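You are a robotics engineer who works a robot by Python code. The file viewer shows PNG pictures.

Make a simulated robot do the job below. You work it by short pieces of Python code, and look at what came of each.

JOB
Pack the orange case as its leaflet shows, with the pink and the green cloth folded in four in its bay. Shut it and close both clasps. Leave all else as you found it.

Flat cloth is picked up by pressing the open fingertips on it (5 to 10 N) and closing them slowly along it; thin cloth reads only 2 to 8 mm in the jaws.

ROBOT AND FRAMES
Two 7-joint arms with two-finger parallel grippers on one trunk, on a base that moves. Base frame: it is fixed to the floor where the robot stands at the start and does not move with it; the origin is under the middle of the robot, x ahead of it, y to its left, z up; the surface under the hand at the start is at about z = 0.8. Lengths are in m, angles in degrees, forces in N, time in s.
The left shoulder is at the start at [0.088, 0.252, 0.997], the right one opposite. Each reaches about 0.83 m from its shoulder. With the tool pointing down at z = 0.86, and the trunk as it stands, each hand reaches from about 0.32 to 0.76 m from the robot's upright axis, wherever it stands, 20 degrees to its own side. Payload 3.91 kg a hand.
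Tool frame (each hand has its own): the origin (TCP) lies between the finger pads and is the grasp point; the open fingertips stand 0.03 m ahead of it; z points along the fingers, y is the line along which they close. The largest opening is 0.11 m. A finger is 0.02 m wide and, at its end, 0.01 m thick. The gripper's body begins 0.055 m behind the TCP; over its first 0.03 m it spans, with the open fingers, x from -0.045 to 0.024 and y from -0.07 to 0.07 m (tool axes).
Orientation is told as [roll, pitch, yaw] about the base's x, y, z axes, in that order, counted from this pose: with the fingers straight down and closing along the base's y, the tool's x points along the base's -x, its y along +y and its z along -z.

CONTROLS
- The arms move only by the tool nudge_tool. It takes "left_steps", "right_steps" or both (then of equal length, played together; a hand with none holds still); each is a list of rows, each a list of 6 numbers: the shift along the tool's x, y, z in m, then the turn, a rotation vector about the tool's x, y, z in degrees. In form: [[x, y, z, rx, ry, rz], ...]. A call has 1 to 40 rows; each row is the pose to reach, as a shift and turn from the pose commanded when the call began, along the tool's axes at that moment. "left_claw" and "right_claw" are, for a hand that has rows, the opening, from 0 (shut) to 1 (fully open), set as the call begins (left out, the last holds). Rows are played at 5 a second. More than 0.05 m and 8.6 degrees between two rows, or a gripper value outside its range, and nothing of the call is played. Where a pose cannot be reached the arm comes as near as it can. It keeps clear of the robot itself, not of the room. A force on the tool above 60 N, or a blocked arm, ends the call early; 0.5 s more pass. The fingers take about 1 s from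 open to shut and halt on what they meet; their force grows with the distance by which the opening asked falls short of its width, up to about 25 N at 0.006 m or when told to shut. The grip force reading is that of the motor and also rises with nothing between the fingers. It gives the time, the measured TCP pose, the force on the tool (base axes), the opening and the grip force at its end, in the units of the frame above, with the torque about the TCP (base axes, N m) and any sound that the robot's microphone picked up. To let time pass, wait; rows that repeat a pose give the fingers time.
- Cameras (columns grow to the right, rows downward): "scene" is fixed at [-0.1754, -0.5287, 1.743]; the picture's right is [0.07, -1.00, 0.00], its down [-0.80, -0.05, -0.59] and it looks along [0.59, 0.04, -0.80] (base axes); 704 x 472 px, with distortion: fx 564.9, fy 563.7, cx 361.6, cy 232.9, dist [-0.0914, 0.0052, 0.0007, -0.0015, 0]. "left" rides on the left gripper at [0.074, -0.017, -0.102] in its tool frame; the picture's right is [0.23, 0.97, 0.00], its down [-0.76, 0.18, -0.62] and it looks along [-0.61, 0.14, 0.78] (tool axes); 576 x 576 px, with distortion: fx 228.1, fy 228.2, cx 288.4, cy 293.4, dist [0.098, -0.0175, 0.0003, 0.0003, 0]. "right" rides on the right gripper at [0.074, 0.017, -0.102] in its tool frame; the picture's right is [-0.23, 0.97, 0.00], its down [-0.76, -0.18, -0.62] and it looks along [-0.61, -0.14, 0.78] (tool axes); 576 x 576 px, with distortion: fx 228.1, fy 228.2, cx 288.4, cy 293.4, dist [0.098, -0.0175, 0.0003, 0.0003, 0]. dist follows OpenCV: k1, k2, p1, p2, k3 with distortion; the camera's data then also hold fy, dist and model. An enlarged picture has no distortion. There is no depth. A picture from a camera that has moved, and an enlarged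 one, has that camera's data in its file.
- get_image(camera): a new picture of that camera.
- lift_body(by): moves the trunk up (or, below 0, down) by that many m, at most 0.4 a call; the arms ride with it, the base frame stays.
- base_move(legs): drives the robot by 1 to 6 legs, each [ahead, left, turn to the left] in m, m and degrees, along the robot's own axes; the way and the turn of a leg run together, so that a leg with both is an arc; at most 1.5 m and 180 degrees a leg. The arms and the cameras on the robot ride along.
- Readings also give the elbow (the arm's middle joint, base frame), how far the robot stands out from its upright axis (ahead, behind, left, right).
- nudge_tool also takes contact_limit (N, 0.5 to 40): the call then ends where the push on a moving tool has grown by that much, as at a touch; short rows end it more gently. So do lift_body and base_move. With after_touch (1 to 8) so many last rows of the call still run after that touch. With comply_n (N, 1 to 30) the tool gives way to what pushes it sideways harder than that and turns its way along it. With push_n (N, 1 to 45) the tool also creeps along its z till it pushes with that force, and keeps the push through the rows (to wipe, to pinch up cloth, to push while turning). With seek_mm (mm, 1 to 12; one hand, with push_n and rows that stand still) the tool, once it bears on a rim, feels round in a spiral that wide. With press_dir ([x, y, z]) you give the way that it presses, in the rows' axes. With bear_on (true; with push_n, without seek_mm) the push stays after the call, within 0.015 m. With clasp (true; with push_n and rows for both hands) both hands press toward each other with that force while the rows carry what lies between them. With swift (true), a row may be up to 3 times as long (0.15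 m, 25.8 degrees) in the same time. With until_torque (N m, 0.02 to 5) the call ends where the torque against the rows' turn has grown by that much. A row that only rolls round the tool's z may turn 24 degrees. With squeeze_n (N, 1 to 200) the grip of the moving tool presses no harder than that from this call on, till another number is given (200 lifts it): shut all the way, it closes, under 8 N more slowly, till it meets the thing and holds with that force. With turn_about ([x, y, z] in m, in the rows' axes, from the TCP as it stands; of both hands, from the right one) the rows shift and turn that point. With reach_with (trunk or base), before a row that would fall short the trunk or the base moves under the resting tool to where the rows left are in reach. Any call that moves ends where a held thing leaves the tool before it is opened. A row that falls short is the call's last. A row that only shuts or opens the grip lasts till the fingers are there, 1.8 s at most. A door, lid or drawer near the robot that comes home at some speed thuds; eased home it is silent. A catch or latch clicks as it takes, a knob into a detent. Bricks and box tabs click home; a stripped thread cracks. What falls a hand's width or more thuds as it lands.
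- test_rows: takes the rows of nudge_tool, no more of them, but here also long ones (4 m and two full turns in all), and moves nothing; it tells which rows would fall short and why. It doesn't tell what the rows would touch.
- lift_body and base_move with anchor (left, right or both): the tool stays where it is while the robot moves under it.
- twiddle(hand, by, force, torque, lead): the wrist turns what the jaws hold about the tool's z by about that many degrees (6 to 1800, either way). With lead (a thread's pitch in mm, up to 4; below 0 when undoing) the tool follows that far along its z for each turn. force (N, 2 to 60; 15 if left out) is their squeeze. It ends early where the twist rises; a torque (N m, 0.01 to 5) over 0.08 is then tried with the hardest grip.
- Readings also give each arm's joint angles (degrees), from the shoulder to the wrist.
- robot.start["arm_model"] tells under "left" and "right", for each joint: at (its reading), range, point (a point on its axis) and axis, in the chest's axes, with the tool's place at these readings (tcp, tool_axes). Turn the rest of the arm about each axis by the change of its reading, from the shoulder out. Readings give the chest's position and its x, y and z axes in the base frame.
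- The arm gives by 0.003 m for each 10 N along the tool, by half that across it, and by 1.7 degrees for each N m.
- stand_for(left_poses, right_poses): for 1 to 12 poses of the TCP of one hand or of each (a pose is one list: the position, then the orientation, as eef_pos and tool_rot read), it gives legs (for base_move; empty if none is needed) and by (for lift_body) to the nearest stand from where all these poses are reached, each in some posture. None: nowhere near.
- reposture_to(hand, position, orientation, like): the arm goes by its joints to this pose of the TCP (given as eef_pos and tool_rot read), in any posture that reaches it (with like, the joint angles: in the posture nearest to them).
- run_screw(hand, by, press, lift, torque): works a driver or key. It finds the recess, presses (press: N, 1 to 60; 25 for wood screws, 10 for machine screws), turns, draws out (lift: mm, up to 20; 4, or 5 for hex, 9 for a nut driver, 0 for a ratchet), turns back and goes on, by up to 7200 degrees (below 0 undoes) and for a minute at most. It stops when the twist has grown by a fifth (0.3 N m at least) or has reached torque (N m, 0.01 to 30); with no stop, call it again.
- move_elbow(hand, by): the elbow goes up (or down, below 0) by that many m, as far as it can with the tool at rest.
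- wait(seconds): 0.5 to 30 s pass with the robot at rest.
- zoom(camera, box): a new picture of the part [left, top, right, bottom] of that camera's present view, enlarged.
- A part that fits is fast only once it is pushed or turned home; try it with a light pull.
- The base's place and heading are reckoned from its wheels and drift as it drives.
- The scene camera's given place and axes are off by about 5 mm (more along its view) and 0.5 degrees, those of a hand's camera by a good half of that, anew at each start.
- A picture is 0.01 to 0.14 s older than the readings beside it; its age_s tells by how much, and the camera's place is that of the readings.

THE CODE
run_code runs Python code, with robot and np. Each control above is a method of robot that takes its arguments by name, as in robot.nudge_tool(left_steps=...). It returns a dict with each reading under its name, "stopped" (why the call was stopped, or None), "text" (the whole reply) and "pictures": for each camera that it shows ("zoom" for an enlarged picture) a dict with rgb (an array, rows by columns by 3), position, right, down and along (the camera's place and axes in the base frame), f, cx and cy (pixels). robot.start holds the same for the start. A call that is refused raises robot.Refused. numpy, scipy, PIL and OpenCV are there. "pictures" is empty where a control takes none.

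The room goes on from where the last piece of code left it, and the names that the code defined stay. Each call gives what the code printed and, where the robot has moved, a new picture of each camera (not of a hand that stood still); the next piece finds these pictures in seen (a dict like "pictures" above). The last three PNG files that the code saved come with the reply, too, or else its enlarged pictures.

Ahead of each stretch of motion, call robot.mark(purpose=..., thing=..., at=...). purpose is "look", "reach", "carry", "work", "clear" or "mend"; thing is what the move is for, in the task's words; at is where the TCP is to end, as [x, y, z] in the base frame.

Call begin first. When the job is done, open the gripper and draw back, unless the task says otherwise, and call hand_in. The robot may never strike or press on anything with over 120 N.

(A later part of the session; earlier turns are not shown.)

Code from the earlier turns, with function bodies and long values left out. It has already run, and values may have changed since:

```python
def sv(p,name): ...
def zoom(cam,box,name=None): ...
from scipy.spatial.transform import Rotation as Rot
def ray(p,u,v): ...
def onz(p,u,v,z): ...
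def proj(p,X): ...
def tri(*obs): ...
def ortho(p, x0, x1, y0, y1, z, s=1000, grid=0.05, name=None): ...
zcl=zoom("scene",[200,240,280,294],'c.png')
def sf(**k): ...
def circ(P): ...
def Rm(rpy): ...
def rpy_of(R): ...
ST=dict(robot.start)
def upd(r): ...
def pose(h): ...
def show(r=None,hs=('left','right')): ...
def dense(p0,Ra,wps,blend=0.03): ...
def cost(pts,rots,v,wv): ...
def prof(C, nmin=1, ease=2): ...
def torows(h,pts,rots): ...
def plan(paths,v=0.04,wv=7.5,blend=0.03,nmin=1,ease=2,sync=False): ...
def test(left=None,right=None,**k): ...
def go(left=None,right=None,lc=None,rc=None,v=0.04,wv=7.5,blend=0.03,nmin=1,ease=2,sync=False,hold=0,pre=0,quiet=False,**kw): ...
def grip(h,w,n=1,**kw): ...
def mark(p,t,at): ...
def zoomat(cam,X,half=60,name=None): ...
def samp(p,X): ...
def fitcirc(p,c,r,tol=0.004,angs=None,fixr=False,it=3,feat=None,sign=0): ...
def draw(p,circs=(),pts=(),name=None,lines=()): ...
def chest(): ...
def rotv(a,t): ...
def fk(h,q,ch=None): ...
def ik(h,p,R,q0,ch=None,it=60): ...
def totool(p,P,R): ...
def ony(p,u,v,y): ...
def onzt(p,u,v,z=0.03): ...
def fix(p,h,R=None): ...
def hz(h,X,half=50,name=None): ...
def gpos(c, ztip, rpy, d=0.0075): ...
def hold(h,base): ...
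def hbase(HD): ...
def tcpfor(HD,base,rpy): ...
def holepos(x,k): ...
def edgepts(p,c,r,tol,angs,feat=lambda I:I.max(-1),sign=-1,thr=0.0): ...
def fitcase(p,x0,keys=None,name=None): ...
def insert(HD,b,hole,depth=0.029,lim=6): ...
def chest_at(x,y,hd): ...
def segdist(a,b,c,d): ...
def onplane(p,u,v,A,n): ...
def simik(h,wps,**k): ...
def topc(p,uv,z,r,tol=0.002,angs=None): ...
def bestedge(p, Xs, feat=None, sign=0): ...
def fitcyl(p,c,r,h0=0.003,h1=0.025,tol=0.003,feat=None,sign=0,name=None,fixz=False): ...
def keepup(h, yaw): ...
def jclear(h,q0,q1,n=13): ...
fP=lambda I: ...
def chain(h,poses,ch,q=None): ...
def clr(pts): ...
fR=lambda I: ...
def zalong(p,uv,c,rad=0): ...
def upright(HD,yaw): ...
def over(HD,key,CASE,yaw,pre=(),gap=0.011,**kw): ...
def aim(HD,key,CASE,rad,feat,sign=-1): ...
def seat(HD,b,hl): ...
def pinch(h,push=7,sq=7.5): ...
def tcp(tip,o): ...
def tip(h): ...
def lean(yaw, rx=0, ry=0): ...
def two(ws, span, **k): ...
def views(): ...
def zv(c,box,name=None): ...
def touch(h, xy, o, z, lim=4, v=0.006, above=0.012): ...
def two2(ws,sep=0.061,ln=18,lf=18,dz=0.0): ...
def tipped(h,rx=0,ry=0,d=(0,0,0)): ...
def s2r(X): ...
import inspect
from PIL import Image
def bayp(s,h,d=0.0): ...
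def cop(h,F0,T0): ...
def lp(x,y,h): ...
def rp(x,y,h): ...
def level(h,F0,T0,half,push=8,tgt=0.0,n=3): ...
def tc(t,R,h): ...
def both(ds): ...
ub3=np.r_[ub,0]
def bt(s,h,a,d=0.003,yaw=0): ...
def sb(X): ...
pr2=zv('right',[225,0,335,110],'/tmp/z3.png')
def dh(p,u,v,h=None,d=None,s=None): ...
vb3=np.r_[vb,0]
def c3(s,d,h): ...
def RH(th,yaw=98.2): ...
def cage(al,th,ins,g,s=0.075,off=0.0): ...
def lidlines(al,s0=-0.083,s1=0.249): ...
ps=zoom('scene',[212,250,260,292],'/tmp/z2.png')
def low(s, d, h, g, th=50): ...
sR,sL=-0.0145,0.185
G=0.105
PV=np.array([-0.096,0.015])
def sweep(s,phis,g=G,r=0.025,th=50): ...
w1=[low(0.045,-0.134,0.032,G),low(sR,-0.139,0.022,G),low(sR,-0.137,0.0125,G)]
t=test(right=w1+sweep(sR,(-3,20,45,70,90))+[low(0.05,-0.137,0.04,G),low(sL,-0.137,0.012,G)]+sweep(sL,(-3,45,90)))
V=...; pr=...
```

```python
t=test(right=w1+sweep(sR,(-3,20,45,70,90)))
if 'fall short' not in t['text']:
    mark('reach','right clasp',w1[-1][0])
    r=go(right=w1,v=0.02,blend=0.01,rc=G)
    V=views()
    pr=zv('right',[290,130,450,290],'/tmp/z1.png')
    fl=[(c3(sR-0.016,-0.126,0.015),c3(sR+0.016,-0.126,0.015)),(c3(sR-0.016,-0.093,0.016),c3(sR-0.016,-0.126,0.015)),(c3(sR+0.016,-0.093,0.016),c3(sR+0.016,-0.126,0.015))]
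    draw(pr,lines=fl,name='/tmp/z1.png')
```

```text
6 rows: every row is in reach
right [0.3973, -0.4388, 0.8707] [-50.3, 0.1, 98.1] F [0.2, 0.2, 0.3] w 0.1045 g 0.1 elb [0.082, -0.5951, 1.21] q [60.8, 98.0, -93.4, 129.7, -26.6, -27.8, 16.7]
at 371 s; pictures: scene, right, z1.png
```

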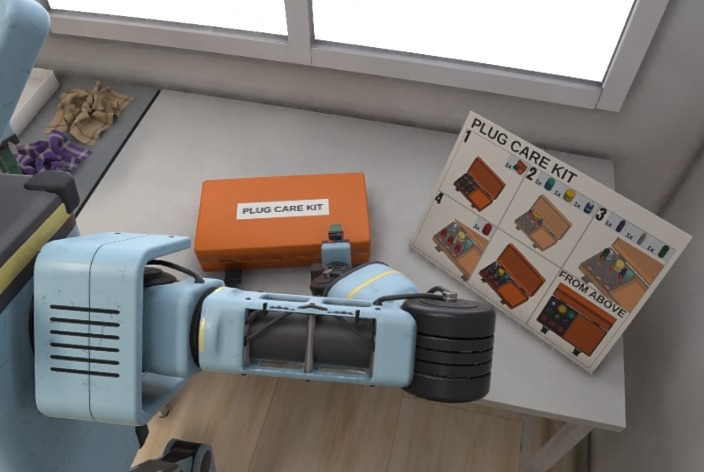

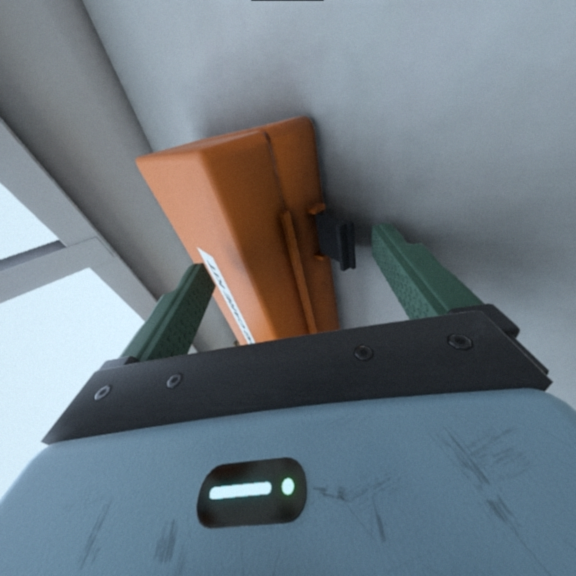

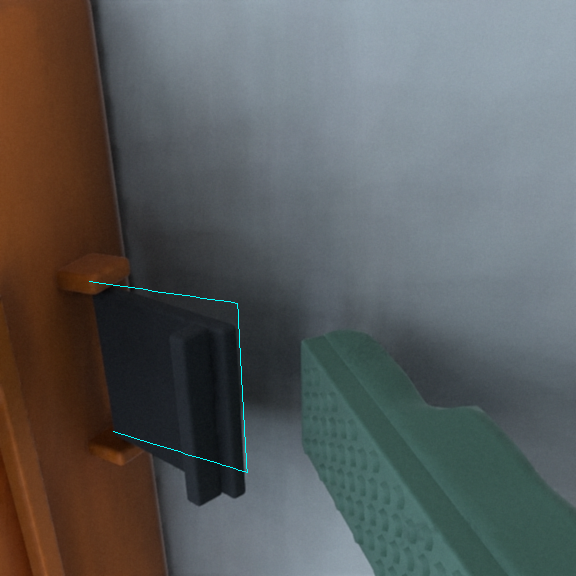

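```python
F0=np.array(ST['right_ft_force'])
w=[low(sR,-0.123,0.0125,G)]+sweep(sR,(15,35,55,75,92),r=0.027)
mark('work','right clasp',w[-1][0])
r=go(right=w,v=0.005,blend=0.003,ease=1,contact_limit=4)
def lowpos():
    P,R=pose('right'); g=ST['right_gripper_width']; return sb(P+0.03*R[:,2]+g/2*R[:,1])
print(lowpos(),[l for l in r['text'].split('\n') if 'sound' in l.lower() or 'heard' in l.lower() or 'click' in l.lower()])
V=views()
pr=zv('right',[260,130,420,290],'/tmp/z1.png')
```

```text
right [0.4351, -0.4343, 0.9005] [-50.0, 0.3, 98.4] F [0.0, 0.3, 0.2] w 0.1045 g 0.1 elb [0.0899, -0.595, 1.2102] q [59.6, 97.0, -82.4, 129.6, -5.2, -26.5, -0.4]
>> heard: click
[-0.016 -0.098  0.042] ['heard: click']
at 374 s; pictures: scene, right, z1.png
```

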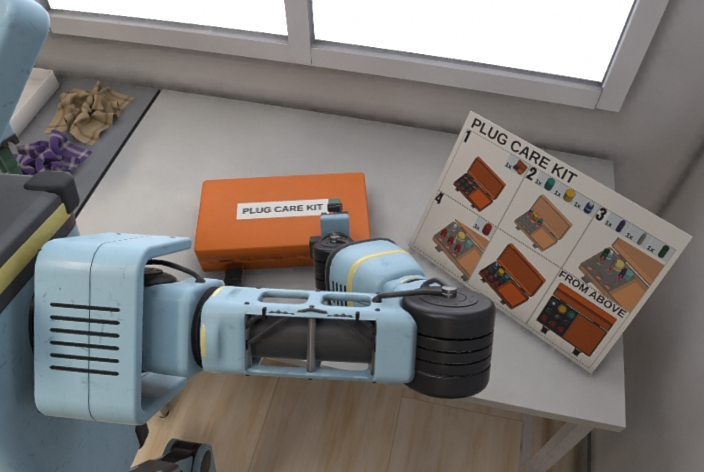

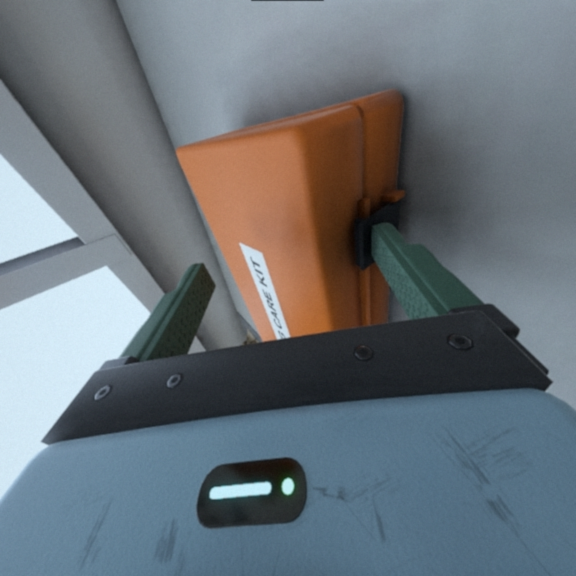

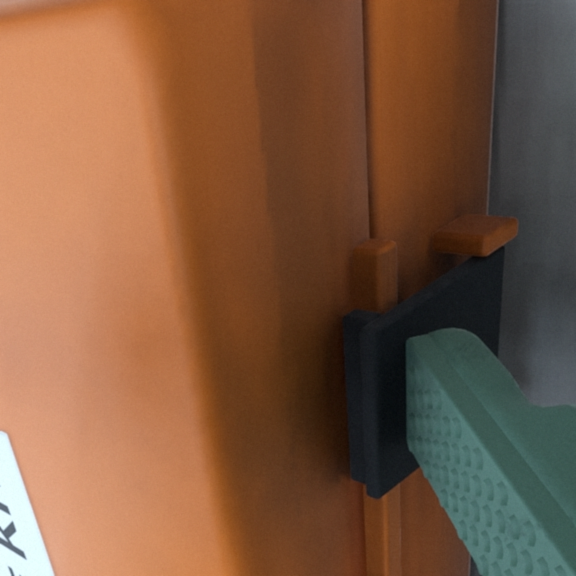

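```python
def low2(s,d,h,g,th,ps_):
    R=Rot.from_euler('z',ps_,degrees=True).as_matrix()@RH(th); X=c3(s,d,h)
    return (X-0.03*R[:,2]-g/2*R[:,1],R)
def sweep2(s,phis,th,ps_,g=G,r=0.027): return [low2(s,PV[0]-r*np.cos(np.radians(p))-0.003*np.sin(np.radians(p)),PV[1]+r*np.sin(np.radians(p))-0.003*np.cos(np.radians(p)),g,th,ps_) for p in phis]
for th,ps_ in((50,15),(50,25),(42,15),(42,25),(38,0),(36,12),(42,35)):
    w1=[low(sR,-0.118,0.044,G),low2(0.08,-0.135,0.042,G,(50+th)/2,ps_*0.6),low2(sL-0.005,-0.143,0.03,G,th,ps_),low2(sL,-0.140,0.0135,G,th,ps_)]
    print(th,ps_,end=' '); t=test(right=w1+sweep2(sL,(0,20,45,70,92),th,ps_),v=0.02)
```

```text
50 15 17 rows: right hand would fall short: row 9, 10, 11, 12, 13, 14, 15, 16, 17 (row 9: joint 4 at its end (1 is at the shoulder); short by 0.018 m and 1.0 degrees; the last pose is in reach with the trunk moved by 0.05 m; with reach_with the robot looks for a place from which the rows are in reach)
50 25 17 rows: right hand would fall short: row 11, 12 (row 11: joint 4 at its end (1 is at the shoulder); short by 0.02 m and 2.0 degrees; another posture of the arm reaches the last pose; with reach_with the robot looks for a place from which the rows are in reach)
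42 15 17 rows: right hand would fall short: row 9, 10, 11, 12, 13, 15 (row 9: joint 4 at its end (1 is at the shoulder); short by 0.02 m and 1.0 degrees; another posture of the arm reaches the last pose; with reach_with the robot looks for a place from which the rows are in reach)
42 25 17 rows: right hand would fall short: row 10, 11, 12 (row 10: joint 4 at its end (1 is at the shoulder); short by 0.01 m and 1.0 degrees; another posture of the arm reaches the last pose; with reach_with the robot looks for a place from which the rows are in reach)
38 0 17 rows: right hand would fall short: row 7, 8, 9, 10, 11, 12, 13, 14, 15, 16 (row 7: joint 4 at its end (1 is at the shoulder); short by 0.004 m and 0.0 degrees; another posture of the arm reaches the last pose; with reach_with the robot looks for a place from which the rows are in reach)
36 12 17 rows: right hand would fall short: row 9, 10, 11, 12, 13 (row 9: joint 4 at its end (1 is at the shoulder); short by 0.02 m and 2.0 degrees; another posture of the arm reaches the last pose; with reach_with the robot looks for a place from which the rows are in reach)
42 35 17 rows: every row is in reach
at 374 s; pictures: scene
```

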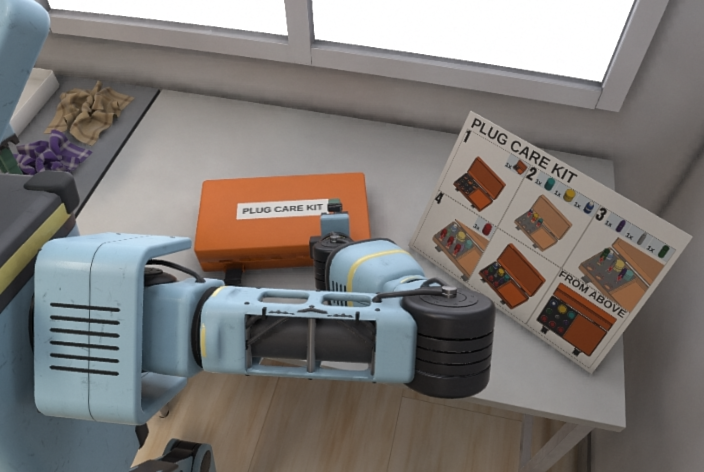

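```python
th,ps_=48,35; s2=sL+0.004; dd=-0.0057
def lw(s,d,h): return low2(s,d+dd,h,G,th,ps_)
w1=[low(sR,-0.118,0.044,G),low2(0.08,-0.140,0.042,G,49,22),lw(s2-0.008,-0.142,0.03),lw(s2,-0.139,0.0135)]
w2=[lw(s2,-0.123,0.0135)]+[lw(s2,PV[0]-0.027*np.cos(np.radians(p))-0.003*np.sin(np.radians(p)),PV[1]+0.027*np.sin(np.radians(p))-0.003*np.cos(np.radians(p))) for p in(15,35,55,75,92)]
t=test(right=w1+w2,v=0.02)
if 'fall short' not in t['text']:
    mark('reach','left clasp',w1[-1][0])
    r=go(right=w1,v=0.025,wv=6,blend=0.012)
    V=views()
    pr=zv('right',[280,130,460,310])
    fl=[(c3(sL-0.016,-0.129,0.021),c3(sL+0.016,-0.129,0.021)),(c3(sL-0.016,-0.093,0.016),c3(sL-0.016,-0.129,0.021)),(c3(sL+0.016,-0.093,0.016),c3(sL+0.016,-0.129,0.021))]
    draw(pr,lines=fl,name='/tmp/z1.png'); print(lowpos())
```

```text
17 rows: every row is in reach
right [0.3594, -0.2307, 0.8717] [-48.0, -0.1, 133.2] F [0.1, 0.3, 0.6] w 0.1045 g 0.0 elb [0.14, -0.5841, 1.1251] q [47.3, 79.9, -77.9, 142.1, 3.0, -31.3, -36.3]
[ 0.19  -0.144  0.014]
at 377 s; pictures: scene, right, z1.png
```

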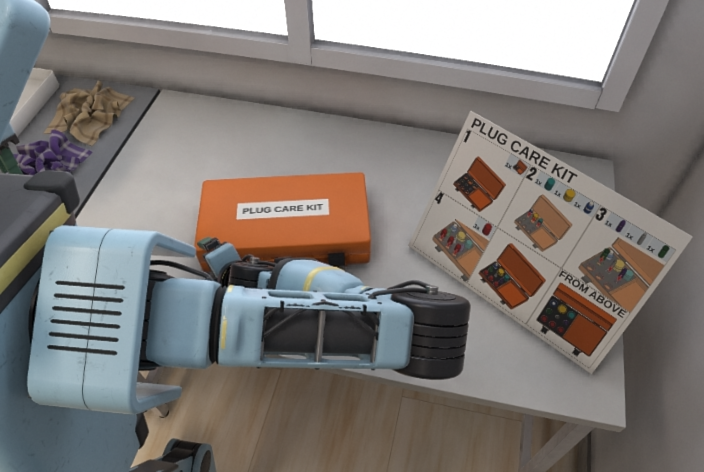

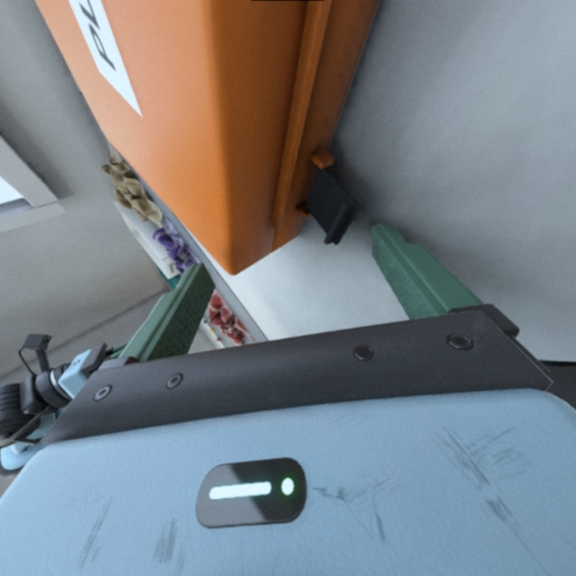

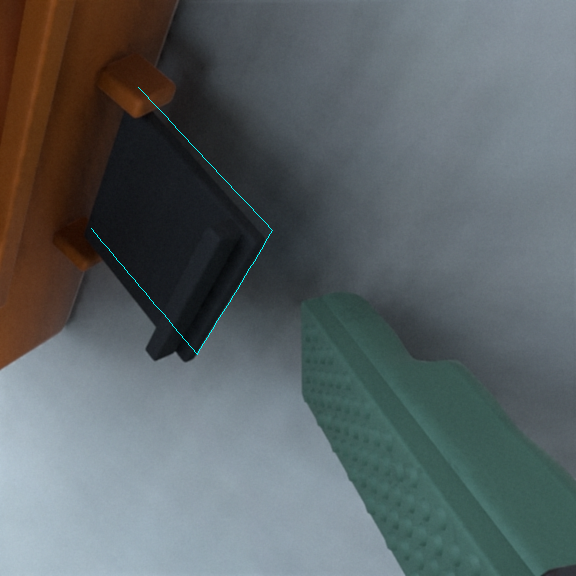

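```python
mark('work','left clasp',w2[-1][0])
r=go(right=w2,v=0.005,blend=0.003,ease=1,contact_limit=4)
print(lowpos())
V=views()
pr=zv('right',[270,130,450,310],'/tmp/z1.png')
```

```text
right [0.3996, -0.2258, 0.9] [-48.0, 0.0, 133.2] F [0.1, 0.3, 0.5] w 0.1045 g 0.0 elb [0.1577, -0.581, 1.1251] q [56.5, 77.9, -76.3, 140.8, 20.6, -33.7, -46.3]
>> heard: click
[ 0.189 -0.104  0.042]
at 380 s; pictures: scene, right, z1.png
```

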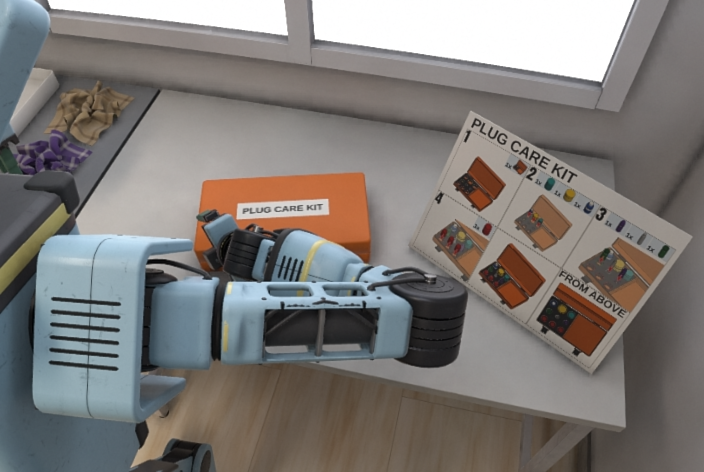

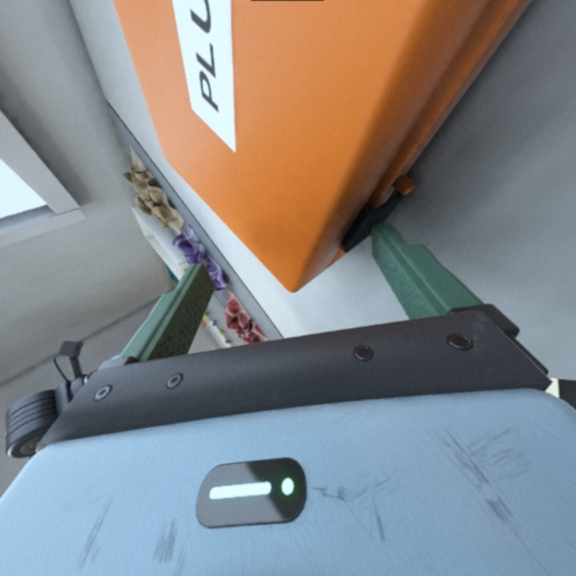

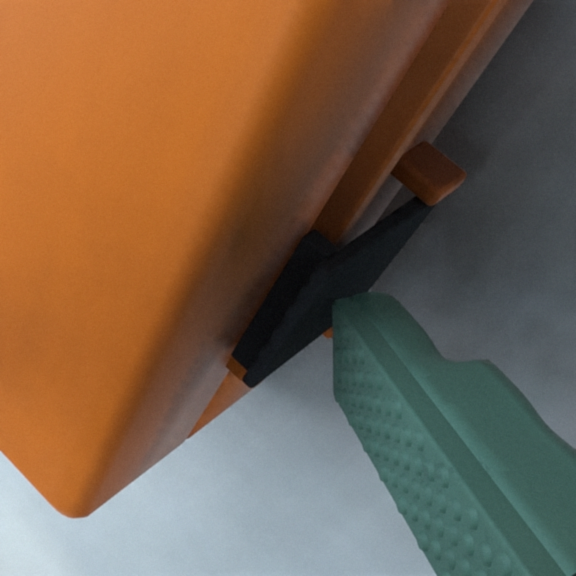

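```python
P,R=pose('right'); PL,RL_=pose('left')
wr=[(P-0.018*ub3-0.012*vb3+[0,0,0.004],R),(np.array([0.395,-0.32,0.965]),RH(38,98.2)),(np.array([0.405,-0.40,1.01]),RH(28,98.2))]
wr[1]=(wr[1][0],Rot.from_euler('z',22,degrees=True).as_matrix()@RH(38)); wr[2]=(wr[2][0],Rot.from_euler('z',5,degrees=True).as_matrix()@RH(28))
wl=[(PL+[-0.03,0.02,0.02],RL_)]
t=test(right=wr,left=wl,v=0.025,blend=0.012)
if 'fall short' not in t['text']:
    mark('clear','orange case',wr[-1][0])
    r=go(right=wr,left=wl,v=0.025,blend=0.012,rc=0.11,lc=0.11)
    V=views()
    pr=hz('right',c3(0.085,-0.095,0.035),150,'/tmp/z1.png')
    ps=zoom('scene',[180,160,390,300],'/tmp/z2.png')
    Image.fromarray(robot.start['pictures']['scene']['rgb']).save('/tmp/z3.png')
```

```text
11 rows: right hand would fall short: row 3, 4, 5, 6, 7, 8, 9 (row 3: joint 4 at its end (1 is at the shoulder); short by 0.009 m and 2.0 degrees; another posture of the arm reaches the last pose; with reach_with the robot looks for a place from which the rows are in reach)
at 380 s; pictures: scene
```

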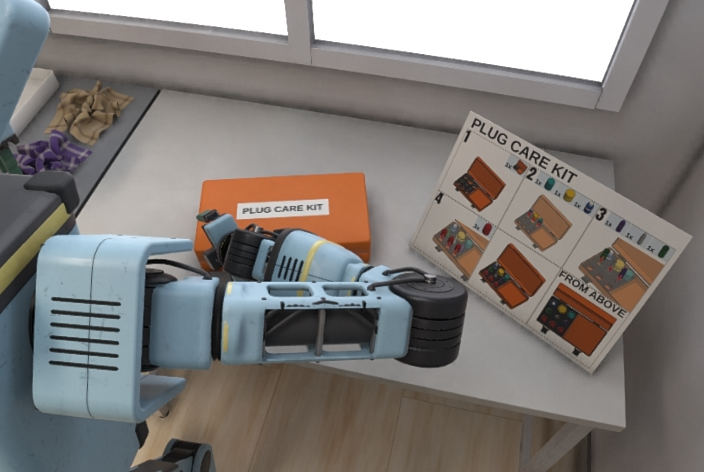

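```python
def Rzz(a,t): return Rot.from_euler('z',a,degrees=True).as_matrix()@RH(t)
ok=False
for wr in ([(P-0.013*ub3-0.018*vb3+[0,0,0.002],R),(np.array([0.41,-0.335,0.94]),Rzz(33,42)),(np.array([0.425,-0.41,1.0]),Rzz(15,26))],
           [(P-0.012*ub3-0.022*vb3+[0,0,0.002],R),(np.array([0.415,-0.35,0.935]),Rzz(35,42)),(np.array([0.43,-0.43,1.0]),Rzz(22,24))]):
    t=test(right=wr,left=wl,v=0.025,blend=0.012)
    if 'fall short' not in t['text']: ok=True; break
if ok:
    mark('clear','orange case',wr[-1][0])
    r=go(right=wr,left=wl,v=0.025,blend=0.012,rc=0.11,lc=0.11)
    V=views()
    pr=hz('right',c3(0.085,-0.095,0.035),150,'/tmp/z1.png')
    ps=zoom('scene',[180,160,390,300],'/tmp/z2.png')
    Image.fromarray(robot.start['pictures']['scene']['rgb']).save('/tmp/z3.png')
```

```text
11 rows: every row is in reach
left [0.47, 0.2107, 1.0185] [2.8, -4.3, 150.1] F [-0.5, -0.3, 0.5] w 0.11 g 0.1 elb [0.3319, 0.4778, 1.223] q [116.4, 50.1, -96.7, 115.7, -82.0, 88.6, 35.5]
right [0.4244, -0.4098, 1.0008] [-26.1, -0.2, 113.2] F [0.1, 0.3, 0.2] w 0.1097 g 0.1 elb [0.0838, -0.5939, 1.224] q [72.7, 98.5, -61.9, 132.6, 81.6, -54.9, -75.2]
at 383 s; pictures: scene, right, left, z1.png, z2.png, z3.png
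```

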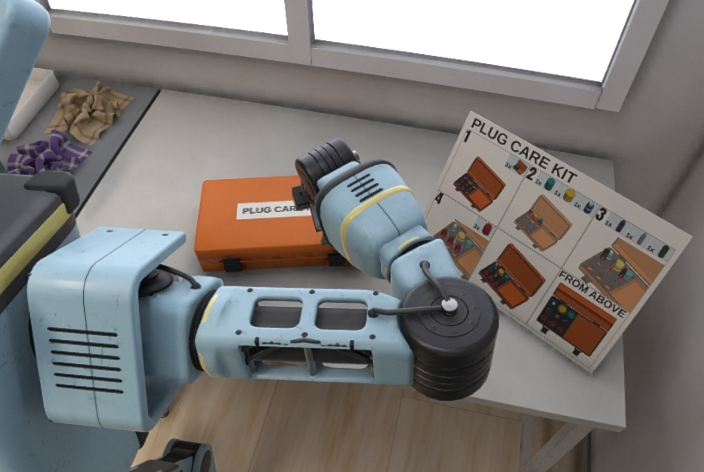

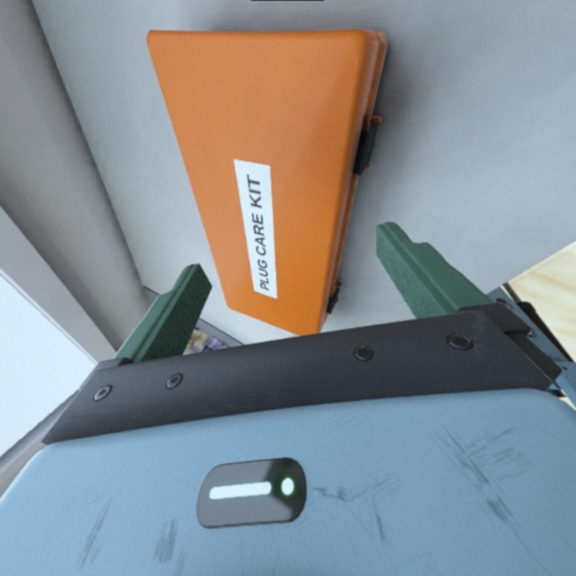

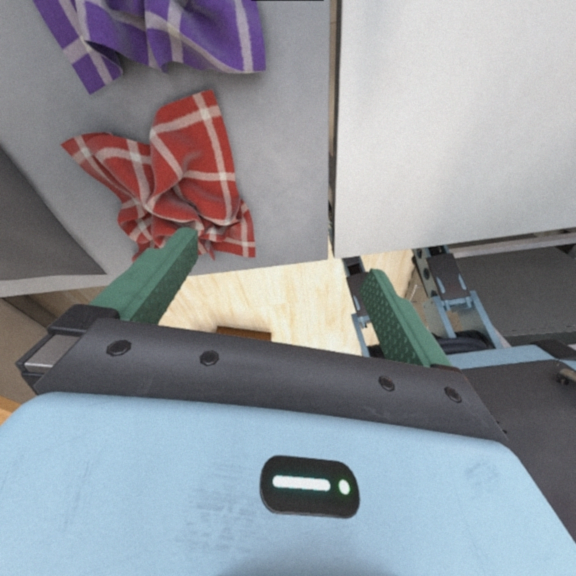

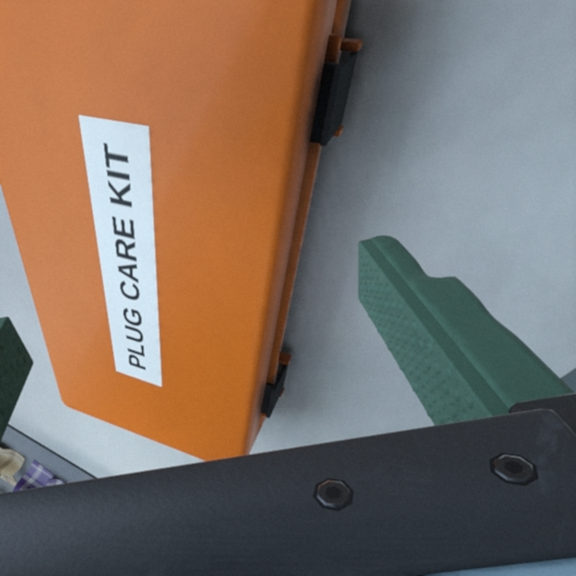

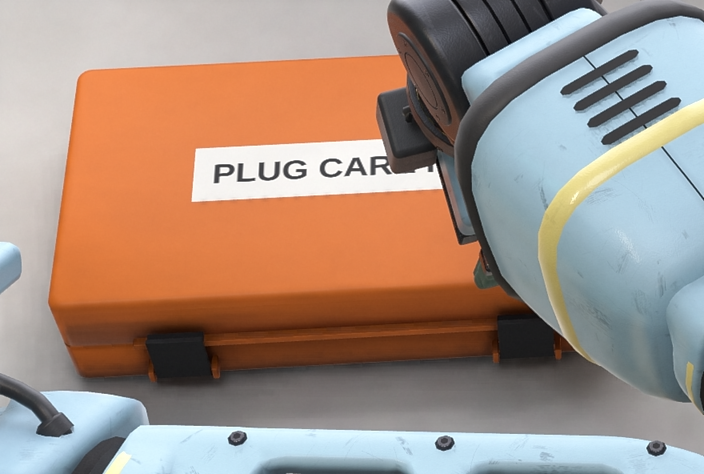

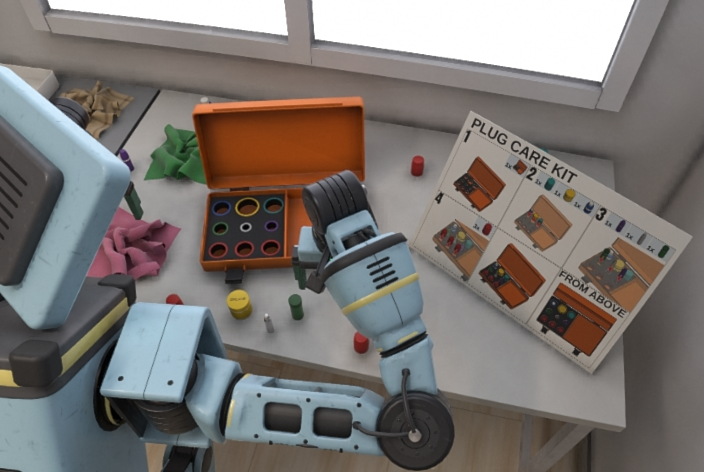

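Request:
hand_in()

```text
Handed in.
```

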